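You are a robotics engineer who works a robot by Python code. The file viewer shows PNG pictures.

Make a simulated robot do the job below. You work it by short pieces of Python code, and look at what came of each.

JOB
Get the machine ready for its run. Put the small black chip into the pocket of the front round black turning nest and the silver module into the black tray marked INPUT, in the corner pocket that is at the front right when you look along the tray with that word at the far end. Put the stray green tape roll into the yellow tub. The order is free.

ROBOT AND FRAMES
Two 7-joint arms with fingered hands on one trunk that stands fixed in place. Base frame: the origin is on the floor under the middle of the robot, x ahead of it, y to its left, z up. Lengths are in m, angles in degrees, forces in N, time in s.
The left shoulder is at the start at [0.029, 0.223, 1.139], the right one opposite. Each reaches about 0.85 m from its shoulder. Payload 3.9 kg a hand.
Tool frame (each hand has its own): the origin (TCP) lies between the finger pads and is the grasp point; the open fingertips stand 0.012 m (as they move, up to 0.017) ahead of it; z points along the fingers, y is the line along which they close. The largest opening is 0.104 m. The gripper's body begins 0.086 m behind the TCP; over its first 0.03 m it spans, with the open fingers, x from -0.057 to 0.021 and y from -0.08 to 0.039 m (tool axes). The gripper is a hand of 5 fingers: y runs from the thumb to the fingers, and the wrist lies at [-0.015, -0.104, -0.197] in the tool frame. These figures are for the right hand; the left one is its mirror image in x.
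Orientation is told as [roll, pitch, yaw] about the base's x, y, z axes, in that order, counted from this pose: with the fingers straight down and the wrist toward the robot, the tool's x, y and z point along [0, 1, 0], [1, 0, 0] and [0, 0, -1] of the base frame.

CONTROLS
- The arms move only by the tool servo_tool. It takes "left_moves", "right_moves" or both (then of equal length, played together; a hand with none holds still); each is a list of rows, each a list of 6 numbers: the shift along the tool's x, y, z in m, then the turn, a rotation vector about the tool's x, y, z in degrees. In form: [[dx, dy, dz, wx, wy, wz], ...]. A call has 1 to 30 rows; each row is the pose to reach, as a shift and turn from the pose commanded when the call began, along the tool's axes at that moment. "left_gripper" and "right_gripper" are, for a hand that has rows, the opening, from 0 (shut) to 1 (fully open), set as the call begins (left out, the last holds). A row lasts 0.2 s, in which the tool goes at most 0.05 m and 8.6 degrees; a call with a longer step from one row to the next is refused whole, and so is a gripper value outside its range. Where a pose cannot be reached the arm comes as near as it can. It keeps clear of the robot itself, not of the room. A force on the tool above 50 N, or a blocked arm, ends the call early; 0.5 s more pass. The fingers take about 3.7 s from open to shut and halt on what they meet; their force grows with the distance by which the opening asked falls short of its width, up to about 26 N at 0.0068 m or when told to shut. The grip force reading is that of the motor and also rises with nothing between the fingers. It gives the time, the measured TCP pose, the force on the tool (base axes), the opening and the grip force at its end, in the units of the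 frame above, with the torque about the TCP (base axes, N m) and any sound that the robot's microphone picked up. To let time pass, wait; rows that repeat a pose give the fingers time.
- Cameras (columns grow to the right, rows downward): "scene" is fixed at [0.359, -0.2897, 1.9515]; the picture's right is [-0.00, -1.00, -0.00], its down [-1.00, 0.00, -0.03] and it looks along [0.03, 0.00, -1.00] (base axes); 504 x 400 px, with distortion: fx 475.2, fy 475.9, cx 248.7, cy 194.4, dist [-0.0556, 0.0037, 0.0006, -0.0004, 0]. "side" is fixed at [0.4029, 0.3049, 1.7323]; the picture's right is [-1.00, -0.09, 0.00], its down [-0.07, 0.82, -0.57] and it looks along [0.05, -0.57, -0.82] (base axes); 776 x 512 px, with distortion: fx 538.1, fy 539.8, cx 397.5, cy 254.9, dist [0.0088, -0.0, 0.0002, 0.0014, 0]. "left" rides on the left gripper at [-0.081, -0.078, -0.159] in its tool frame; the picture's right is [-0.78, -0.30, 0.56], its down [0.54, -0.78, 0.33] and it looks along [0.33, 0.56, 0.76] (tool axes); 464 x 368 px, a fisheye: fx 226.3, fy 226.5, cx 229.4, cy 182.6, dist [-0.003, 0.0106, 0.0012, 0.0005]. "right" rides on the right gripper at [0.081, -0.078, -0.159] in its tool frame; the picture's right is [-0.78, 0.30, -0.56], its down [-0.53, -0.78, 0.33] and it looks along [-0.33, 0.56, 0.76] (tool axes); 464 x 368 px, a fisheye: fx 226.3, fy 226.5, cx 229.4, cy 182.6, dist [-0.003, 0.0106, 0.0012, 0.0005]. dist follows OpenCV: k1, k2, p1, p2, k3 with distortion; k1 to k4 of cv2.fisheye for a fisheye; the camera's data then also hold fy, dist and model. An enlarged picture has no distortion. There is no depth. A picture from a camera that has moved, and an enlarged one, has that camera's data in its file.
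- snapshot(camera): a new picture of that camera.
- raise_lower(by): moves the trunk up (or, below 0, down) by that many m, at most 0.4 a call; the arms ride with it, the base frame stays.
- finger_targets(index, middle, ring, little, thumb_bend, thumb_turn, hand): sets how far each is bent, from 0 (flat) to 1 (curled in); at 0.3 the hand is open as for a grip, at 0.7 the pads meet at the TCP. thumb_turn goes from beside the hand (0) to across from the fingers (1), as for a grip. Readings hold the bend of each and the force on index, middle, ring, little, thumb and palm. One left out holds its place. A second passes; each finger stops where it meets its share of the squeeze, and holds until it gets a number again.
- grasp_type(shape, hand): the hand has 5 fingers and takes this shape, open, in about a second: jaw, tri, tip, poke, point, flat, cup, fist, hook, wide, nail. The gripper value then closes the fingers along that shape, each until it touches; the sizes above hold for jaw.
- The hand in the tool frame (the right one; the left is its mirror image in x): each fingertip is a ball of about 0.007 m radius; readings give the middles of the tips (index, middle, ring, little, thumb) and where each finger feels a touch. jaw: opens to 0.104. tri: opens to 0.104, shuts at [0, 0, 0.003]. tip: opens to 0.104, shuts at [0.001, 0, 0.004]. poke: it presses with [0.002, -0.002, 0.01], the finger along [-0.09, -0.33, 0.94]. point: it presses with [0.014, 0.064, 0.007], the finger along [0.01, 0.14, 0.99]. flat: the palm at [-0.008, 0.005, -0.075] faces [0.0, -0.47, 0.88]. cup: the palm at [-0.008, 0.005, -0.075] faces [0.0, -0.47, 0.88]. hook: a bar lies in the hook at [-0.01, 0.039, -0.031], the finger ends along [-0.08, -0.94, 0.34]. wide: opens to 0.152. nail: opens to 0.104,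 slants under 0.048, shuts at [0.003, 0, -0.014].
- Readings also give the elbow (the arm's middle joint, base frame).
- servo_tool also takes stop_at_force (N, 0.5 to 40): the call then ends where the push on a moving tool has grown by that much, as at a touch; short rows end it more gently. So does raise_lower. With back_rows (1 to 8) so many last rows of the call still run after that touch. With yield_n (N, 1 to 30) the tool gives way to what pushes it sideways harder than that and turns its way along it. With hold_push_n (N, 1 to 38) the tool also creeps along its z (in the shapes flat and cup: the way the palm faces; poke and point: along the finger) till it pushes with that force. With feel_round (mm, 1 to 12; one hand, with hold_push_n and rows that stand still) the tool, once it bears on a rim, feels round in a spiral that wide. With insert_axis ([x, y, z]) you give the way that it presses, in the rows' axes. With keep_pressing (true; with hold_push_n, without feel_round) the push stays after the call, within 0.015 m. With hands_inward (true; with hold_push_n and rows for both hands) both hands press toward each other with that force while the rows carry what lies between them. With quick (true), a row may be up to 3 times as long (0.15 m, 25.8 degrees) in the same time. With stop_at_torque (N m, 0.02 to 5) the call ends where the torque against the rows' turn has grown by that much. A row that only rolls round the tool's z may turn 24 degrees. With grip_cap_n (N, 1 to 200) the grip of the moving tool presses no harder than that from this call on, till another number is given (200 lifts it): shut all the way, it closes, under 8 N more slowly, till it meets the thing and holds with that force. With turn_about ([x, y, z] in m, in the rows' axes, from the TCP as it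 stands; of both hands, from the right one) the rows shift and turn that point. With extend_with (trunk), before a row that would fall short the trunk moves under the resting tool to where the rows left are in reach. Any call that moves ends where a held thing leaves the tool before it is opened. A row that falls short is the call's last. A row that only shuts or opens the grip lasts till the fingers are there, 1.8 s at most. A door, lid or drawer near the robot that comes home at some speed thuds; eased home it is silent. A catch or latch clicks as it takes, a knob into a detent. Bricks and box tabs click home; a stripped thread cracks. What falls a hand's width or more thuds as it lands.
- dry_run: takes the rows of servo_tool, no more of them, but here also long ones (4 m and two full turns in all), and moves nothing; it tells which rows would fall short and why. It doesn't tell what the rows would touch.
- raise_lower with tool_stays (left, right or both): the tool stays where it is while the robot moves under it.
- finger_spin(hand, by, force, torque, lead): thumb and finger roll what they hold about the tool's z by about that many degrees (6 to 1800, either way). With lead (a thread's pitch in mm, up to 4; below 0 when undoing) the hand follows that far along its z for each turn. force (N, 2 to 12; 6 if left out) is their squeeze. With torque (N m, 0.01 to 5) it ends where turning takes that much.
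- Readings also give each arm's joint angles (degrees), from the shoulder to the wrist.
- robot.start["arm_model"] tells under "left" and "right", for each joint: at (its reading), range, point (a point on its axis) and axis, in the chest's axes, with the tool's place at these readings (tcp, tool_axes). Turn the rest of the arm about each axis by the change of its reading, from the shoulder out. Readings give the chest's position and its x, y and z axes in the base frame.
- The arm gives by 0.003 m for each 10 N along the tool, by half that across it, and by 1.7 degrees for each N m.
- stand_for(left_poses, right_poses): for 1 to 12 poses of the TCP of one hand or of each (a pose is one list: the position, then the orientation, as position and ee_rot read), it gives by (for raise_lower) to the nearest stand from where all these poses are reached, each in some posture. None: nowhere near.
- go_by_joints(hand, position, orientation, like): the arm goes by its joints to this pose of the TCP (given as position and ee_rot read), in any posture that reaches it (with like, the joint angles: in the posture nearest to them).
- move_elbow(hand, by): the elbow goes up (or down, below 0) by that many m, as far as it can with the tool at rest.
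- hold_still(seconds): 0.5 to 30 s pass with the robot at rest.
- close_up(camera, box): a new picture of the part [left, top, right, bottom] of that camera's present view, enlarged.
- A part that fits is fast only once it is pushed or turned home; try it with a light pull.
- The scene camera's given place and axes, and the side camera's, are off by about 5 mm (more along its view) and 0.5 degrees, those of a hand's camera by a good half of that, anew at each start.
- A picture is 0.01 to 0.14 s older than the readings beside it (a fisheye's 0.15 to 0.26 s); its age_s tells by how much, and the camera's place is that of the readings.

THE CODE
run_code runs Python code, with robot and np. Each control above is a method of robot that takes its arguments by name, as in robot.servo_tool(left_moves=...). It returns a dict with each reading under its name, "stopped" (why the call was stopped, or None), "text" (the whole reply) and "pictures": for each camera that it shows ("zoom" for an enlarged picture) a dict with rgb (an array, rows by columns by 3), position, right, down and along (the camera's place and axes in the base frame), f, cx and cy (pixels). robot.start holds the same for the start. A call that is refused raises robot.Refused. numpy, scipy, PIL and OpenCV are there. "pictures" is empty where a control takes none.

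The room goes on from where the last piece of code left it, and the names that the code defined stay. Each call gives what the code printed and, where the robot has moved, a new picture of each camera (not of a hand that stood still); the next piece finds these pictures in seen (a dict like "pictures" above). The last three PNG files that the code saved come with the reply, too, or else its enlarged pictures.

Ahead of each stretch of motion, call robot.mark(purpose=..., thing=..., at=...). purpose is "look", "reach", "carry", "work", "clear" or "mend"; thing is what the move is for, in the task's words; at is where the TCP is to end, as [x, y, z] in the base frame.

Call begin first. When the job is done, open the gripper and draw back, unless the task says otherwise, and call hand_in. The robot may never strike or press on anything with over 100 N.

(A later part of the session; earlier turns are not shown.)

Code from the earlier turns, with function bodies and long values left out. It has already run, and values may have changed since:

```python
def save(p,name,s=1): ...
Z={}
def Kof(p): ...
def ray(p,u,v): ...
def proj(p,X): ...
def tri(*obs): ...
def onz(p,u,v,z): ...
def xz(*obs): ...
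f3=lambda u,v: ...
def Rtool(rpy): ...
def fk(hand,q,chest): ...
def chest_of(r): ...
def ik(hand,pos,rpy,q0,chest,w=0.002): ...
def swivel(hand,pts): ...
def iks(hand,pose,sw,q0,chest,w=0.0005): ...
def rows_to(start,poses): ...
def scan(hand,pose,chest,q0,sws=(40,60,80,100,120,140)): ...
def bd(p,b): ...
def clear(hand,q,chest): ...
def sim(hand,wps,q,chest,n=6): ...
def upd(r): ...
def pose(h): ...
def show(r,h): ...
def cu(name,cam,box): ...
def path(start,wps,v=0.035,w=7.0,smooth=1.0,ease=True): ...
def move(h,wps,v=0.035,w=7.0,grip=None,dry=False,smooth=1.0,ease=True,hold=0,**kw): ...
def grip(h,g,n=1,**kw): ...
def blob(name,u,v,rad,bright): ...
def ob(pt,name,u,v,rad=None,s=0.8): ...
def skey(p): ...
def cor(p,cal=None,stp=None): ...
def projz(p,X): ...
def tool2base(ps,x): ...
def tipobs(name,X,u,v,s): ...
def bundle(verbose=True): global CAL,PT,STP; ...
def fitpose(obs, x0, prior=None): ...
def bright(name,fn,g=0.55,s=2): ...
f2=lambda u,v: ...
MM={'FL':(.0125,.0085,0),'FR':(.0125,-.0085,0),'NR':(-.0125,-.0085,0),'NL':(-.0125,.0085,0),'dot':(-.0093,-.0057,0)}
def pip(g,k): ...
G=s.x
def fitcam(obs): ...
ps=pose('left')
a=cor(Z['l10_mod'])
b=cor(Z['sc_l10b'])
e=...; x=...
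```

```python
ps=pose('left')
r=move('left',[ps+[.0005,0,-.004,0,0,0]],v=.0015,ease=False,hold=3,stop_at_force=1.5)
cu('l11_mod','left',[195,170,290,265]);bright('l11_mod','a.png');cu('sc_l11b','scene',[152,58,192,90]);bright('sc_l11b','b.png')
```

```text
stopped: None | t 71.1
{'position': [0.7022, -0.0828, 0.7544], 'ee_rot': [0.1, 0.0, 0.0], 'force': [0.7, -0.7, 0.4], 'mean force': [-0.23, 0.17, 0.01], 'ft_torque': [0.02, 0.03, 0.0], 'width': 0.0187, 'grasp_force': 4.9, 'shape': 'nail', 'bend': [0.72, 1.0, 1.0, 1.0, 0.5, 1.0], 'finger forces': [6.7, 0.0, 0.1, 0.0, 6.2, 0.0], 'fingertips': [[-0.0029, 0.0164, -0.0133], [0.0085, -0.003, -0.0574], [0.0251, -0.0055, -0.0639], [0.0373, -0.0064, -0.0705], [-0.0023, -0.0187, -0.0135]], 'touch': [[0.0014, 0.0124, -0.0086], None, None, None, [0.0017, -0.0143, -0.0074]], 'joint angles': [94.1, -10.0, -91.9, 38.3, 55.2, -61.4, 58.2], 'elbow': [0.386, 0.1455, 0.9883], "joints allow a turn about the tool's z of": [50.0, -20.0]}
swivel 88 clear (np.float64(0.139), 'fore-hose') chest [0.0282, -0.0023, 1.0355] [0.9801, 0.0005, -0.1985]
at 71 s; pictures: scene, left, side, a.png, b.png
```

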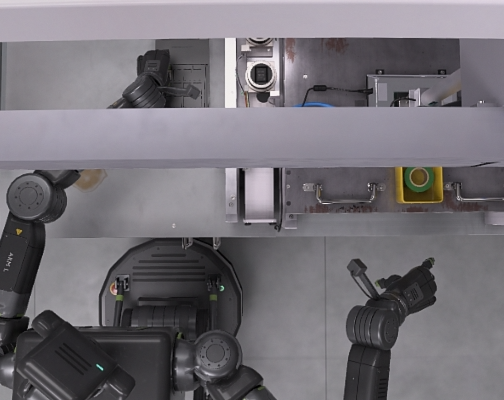

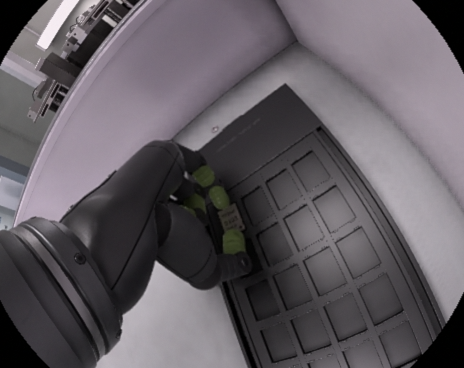

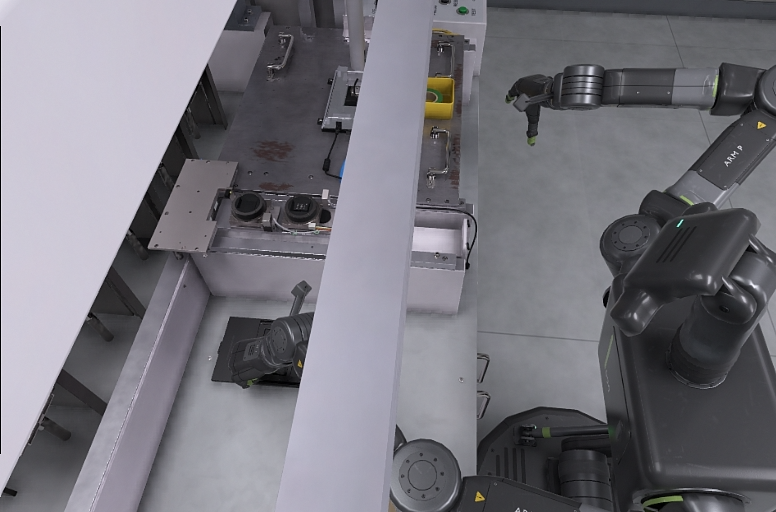

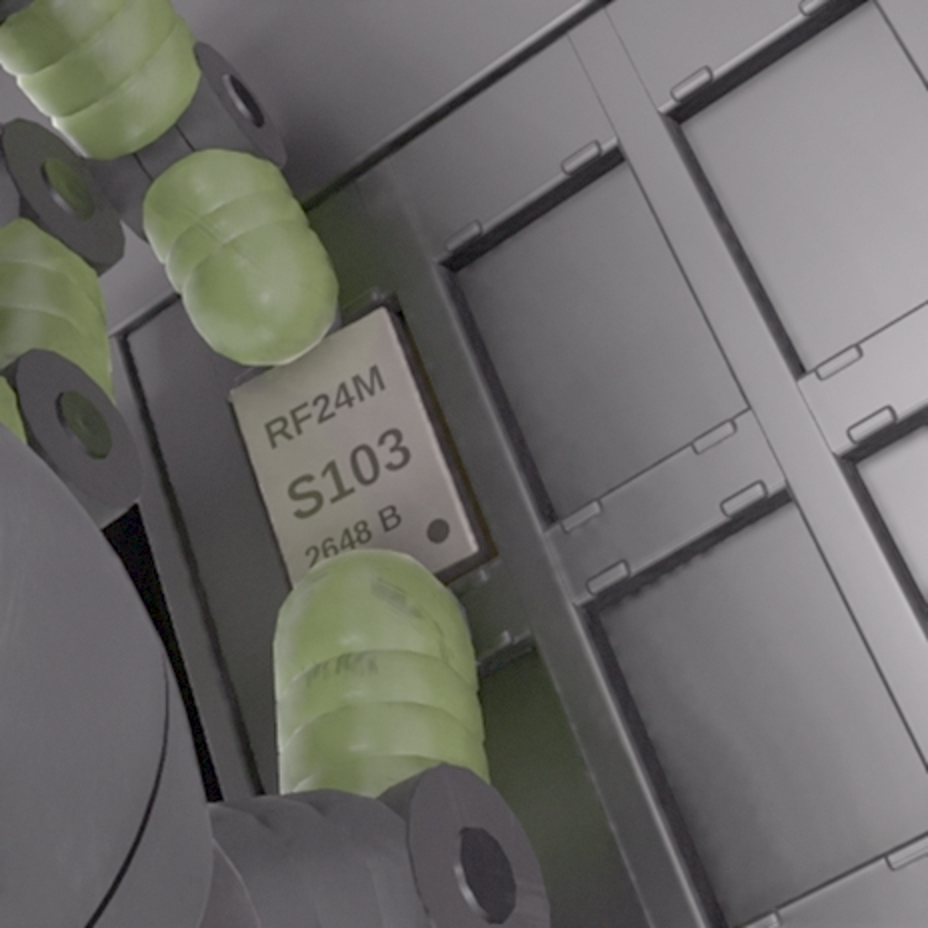

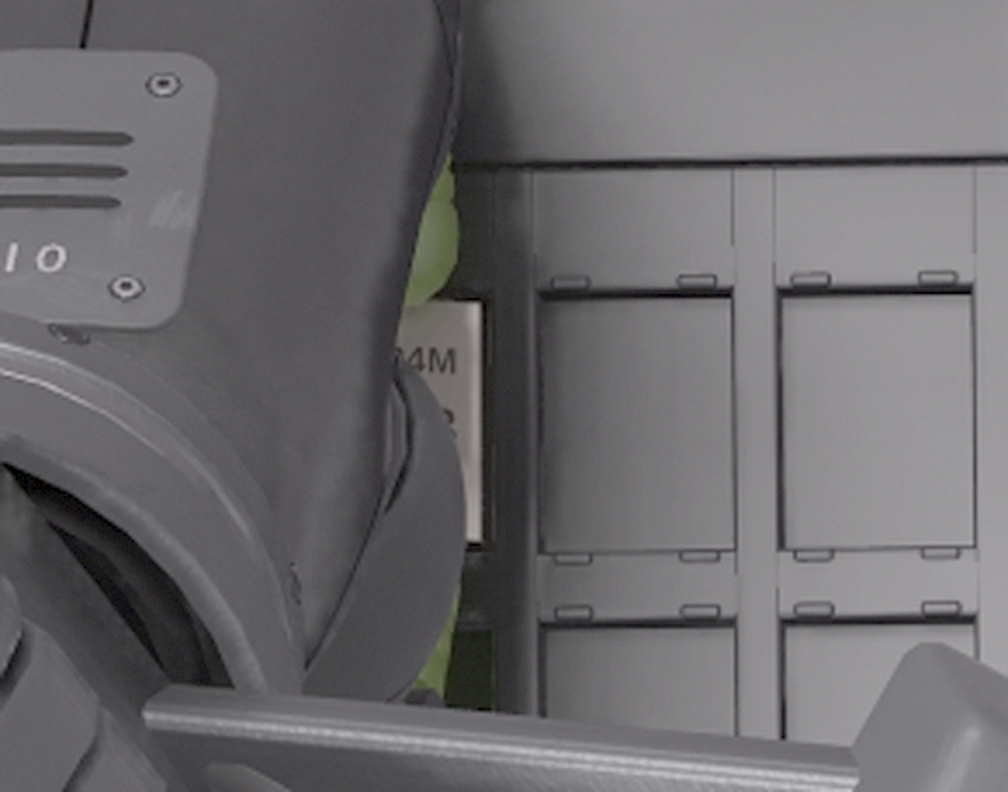

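```python
robot.mark(purpose='clear',thing='silver module',at=[.702,-.083,.79])
r=grip('left',0.28)
cu('l12_mod','left',[195,170,290,265]);bright('l12_mod','a.png');cu('sc_l12b','scene',[152,58,192,90]);bright('sc_l12b','b.png')
```

```text
stopped: None | t 72.2
{'position': [0.7021, -0.083, 0.7544], 'ee_rot': [0.1, 0.0, 0.0], 'force': [-0.7, -0.6, -0.2], 'mean force': [0.02, 0.12, 0.52], 'ft_torque': [0.02, 0.02, -0.02], 'width': 0.0285, 'grasp_force': 0.0, 'shape': 'nail', 'bend': [0.71, 1.0, 1.0, 1.0, 0.5, 1.0], 'finger forces': [0.7, 0.1, 0.0, 0.1, 0.0, 0.1], 'fingertips': [[-0.0018, 0.0222, -0.0146], [0.0085, -0.003, -0.0574], [0.0251, -0.0055, -0.0639], [0.0373, -0.0064, -0.0705], [-0.0037, -0.0231, -0.014]], 'touch': [[-0.0044, 0.026, -0.007], None, None, None, None], 'joint angles': [94.1, -10.0, -91.9, 38.3, 55.2, -61.4, 58.2], 'elbow': [0.386, 0.1455, 0.9883], "joints allow a turn about the tool's z of": [50.0, -20.0]}
swivel 88 clear (np.float64(0.139), 'fore-hose') chest [0.0281, -0.0023, 1.0355] [0.9801, 0.0005, -0.1984]
at 72 s; pictures: scene, left, side, a.png, b.png
```

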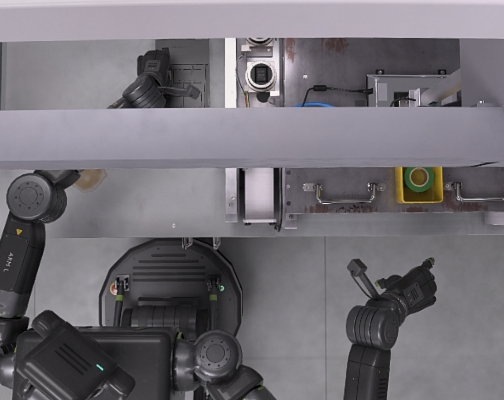

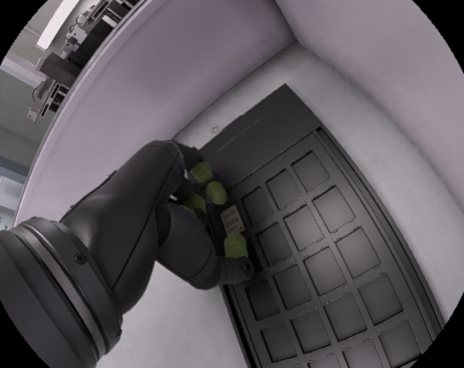

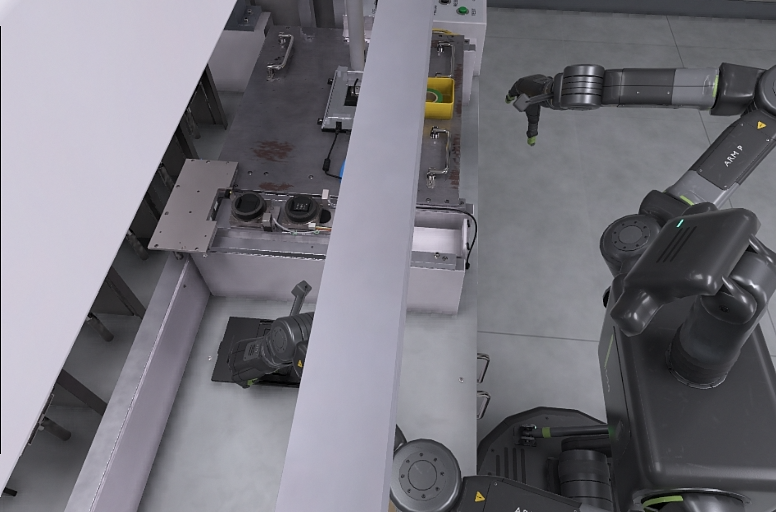

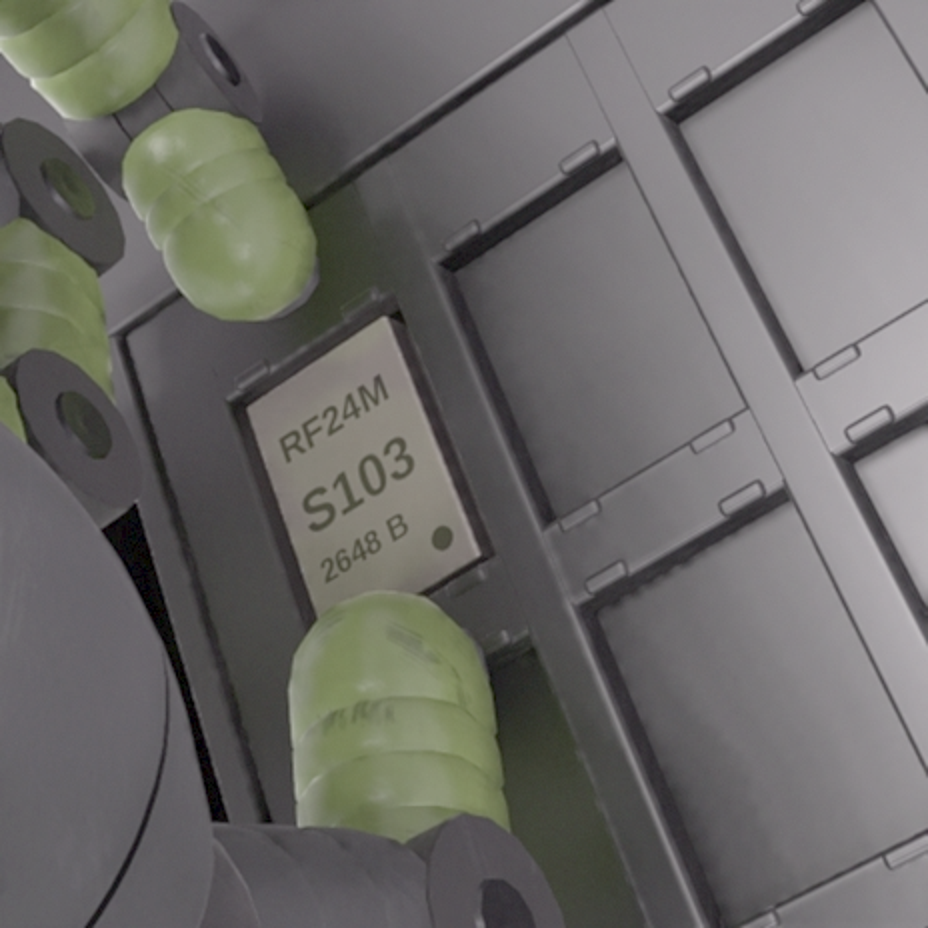

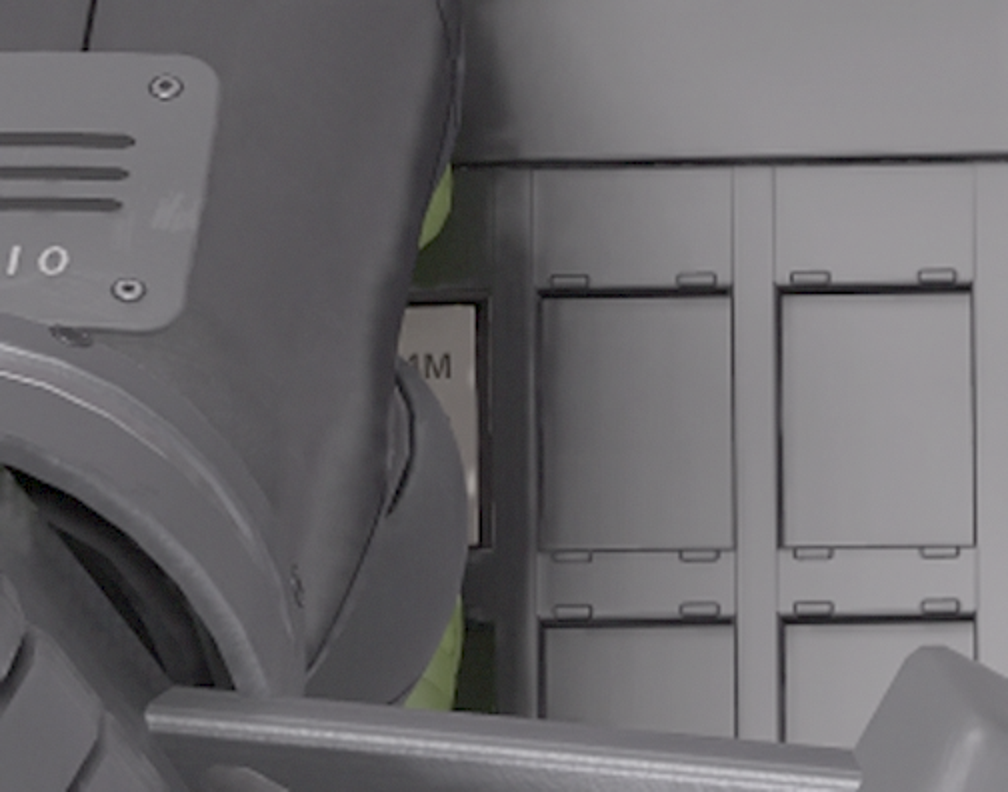

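```python
ps=pose('left');WL=[[.6,-.04,.84,0,0,0],[.42,.08,.90,0,0,-15]]
print(robot.dry_run(left_moves=rows_to(ps,[ps+[0,0,.025,0,0,0]]+WL))['text'])
t=robot.dry_run(left_moves=rows_to(ps,[ps+[0,0,.025,0,0,0]]+WL))['text']
if t.startswith('every row'):
    robot.mark(purpose='clear',thing='silver module',at=WL[-1][:3])
    r=move('left',[ps+[0,0,.025,0,0,0]],v=.015,ease=False)
    r=move('left',WL,v=.035,grip=1.0)
    cu('f1','side',[205,305,325,395]);cu('f2','scene',[140,32,300,112]);cu('f3','left',[225,50,400,230])
```

```text
every row is in reach
left fingertips at the last pose, as now bent (base frame): [[0.441, 0.073, 0.914], [0.419, 0.089, 0.957], [0.421, 0.106, 0.964], [0.424, 0.118, 0.97], [0.397, 0.084, 0.914]]
stopped: None | t 73.2
{'position': [0.7018, -0.0827, 0.7792], 'ee_rot': [0.2, 0.0, 0.0], 'force': [-0.2, -0.1, 0.2], 'ft_torque': [-0.01, 0.0, -0.04], 'width': 0.0295, 'grasp_force': 0.0, 'shape': 'nail', 'bend': [0.7, 0.94, 0.97, 0.98, 0.5, 1.0], 'finger forces': [0.0, 0.1, 0.0, 0.0, 0.0, 0.0], 'fingertips': [[-0.0018, 0.0222, -0.0146], [0.008, -0.004, -0.0493], [0.0248, -0.005, -0.0594], [0.0358, -0.0078, -0.0643], [-0.0024, -0.0228, -0.0147]], 'joint angles': [96.2, -9.4, -90.3, 39.7, 55.8, -63.8, 57.4], 'elbow': [0.3862, 0.151, 0.999], "joints allow a turn about the tool's z of": [50.0, -20.0]}
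swivel 88 clear (np.float64(0.139), 'fore-hose') chest [0.0282, -0.0023, 1.0355] [0.9801, 0.0005, -0.1986]
stopped: None | t 76.8
{'position': [0.422, 0.0813, 0.8994], 'ee_rot': [-0.3, 0.0, -14.8], 'force': [0.1, -1.1, 0.2], 'ft_torque': [0.03, 0.01, 0.01], 'width': 0.1041, 'grasp_force': 0.1, 'shape': 'nail', 'bend': [0.31, 0.93, 0.95, 0.96, 0.33, 0.97], 'finger forces': [0.0, 0.0, 0.1, 0.0, 0.1, 0.1], 'fingertips': [[0.0003, 0.0582, 0.0023], [0.0089, -0.0043, -0.0484], [0.0253, -0.0077, -0.0561], [0.036, -0.0076, -0.0625], [0.0, -0.0581, 0.0025]], 'joint angles': [109.5, 41.7, -82.6, 133.9, 67.3, -86.8, 77.9], 'elbow': [0.3218, 0.4241, 1.0684], "joints allow a turn about the tool's z of": [230.0, -140.0]}
swivel 89 clear (np.float64(0.195), 'fore-header') chest [0.0276, -0.0015, 1.0356] [0.9804, 0.0002, -0.1972]
at 77 s; pictures: scene, left, side, 200_zoom.png, 201_zoom.png, 202_zoom.png
```

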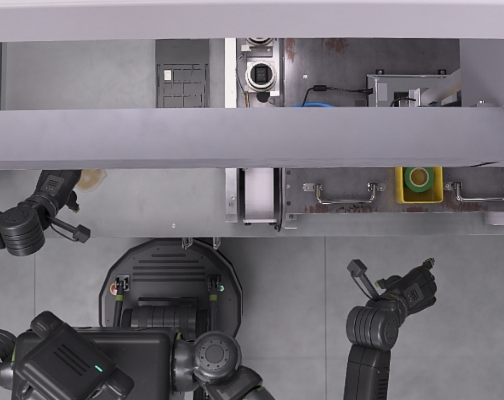

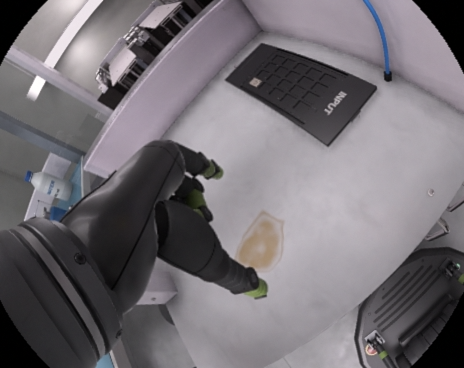

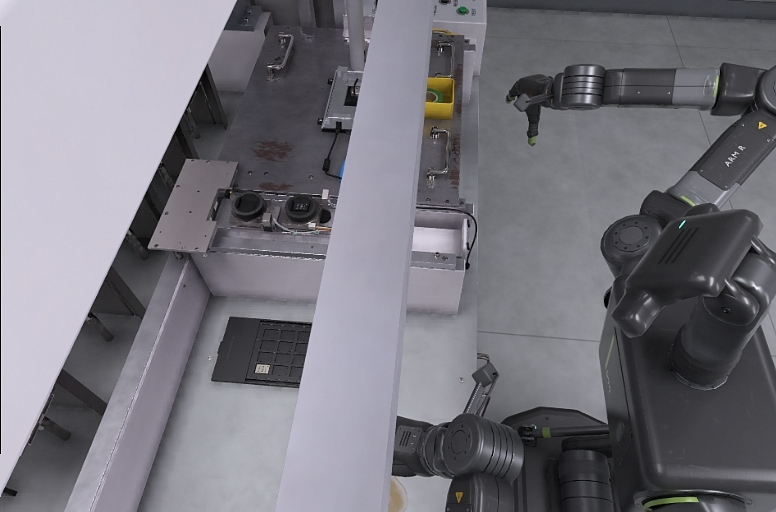

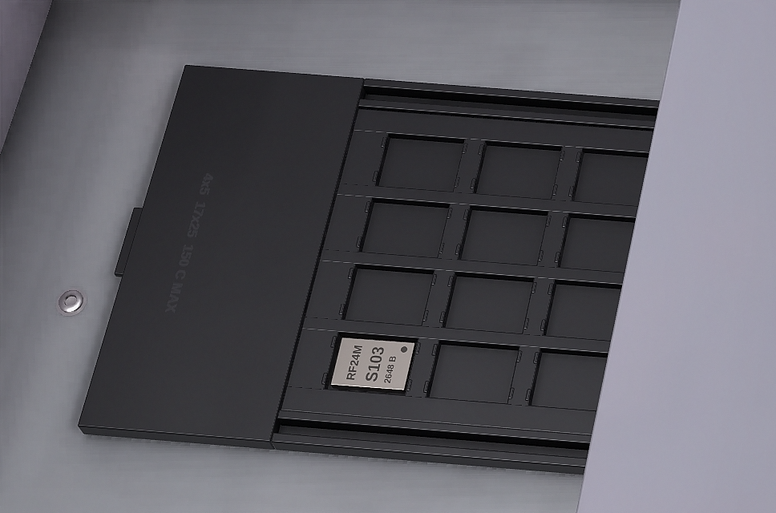

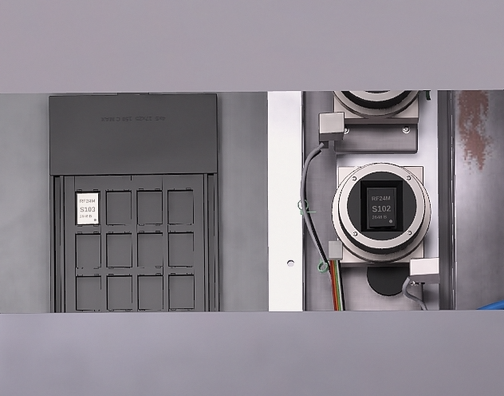

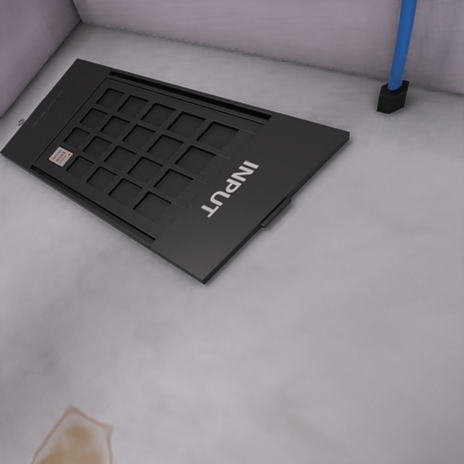

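```python
cu('f4','scene',[152,58,192,90]);cu('f5','side',[272,188,332,228]);cu('f6','scene',[375,150,475,230])
```

```text
at 77 s; pictures: 204_zoom.png, 205_zoom.png, 206_zoom.png
```

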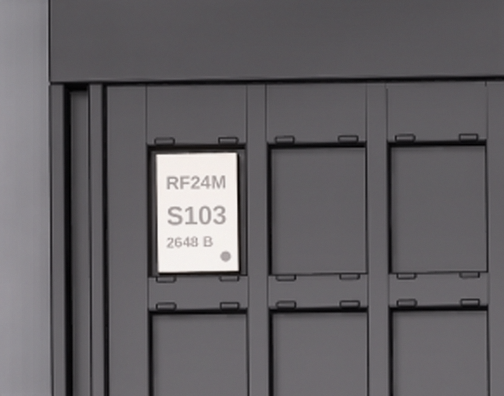

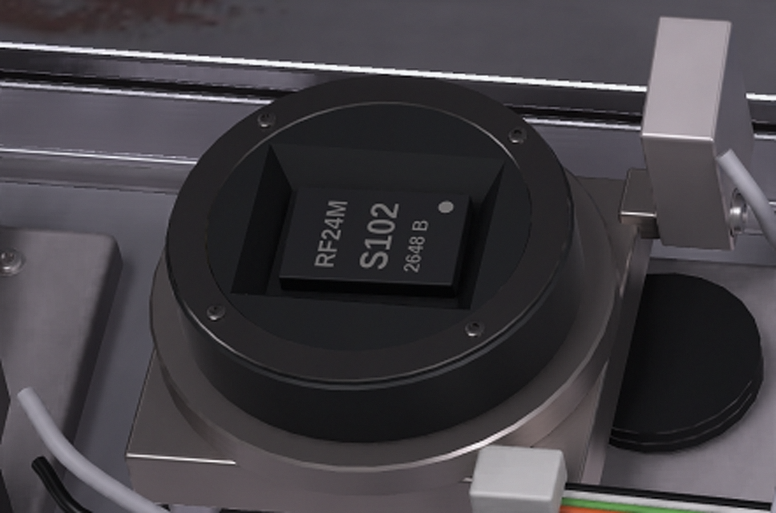

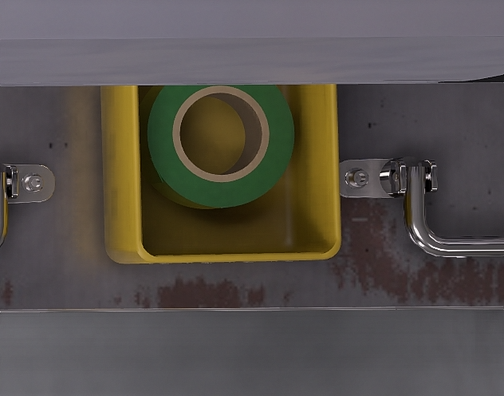

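Request:
hand_in()

```text
Handed in.
```

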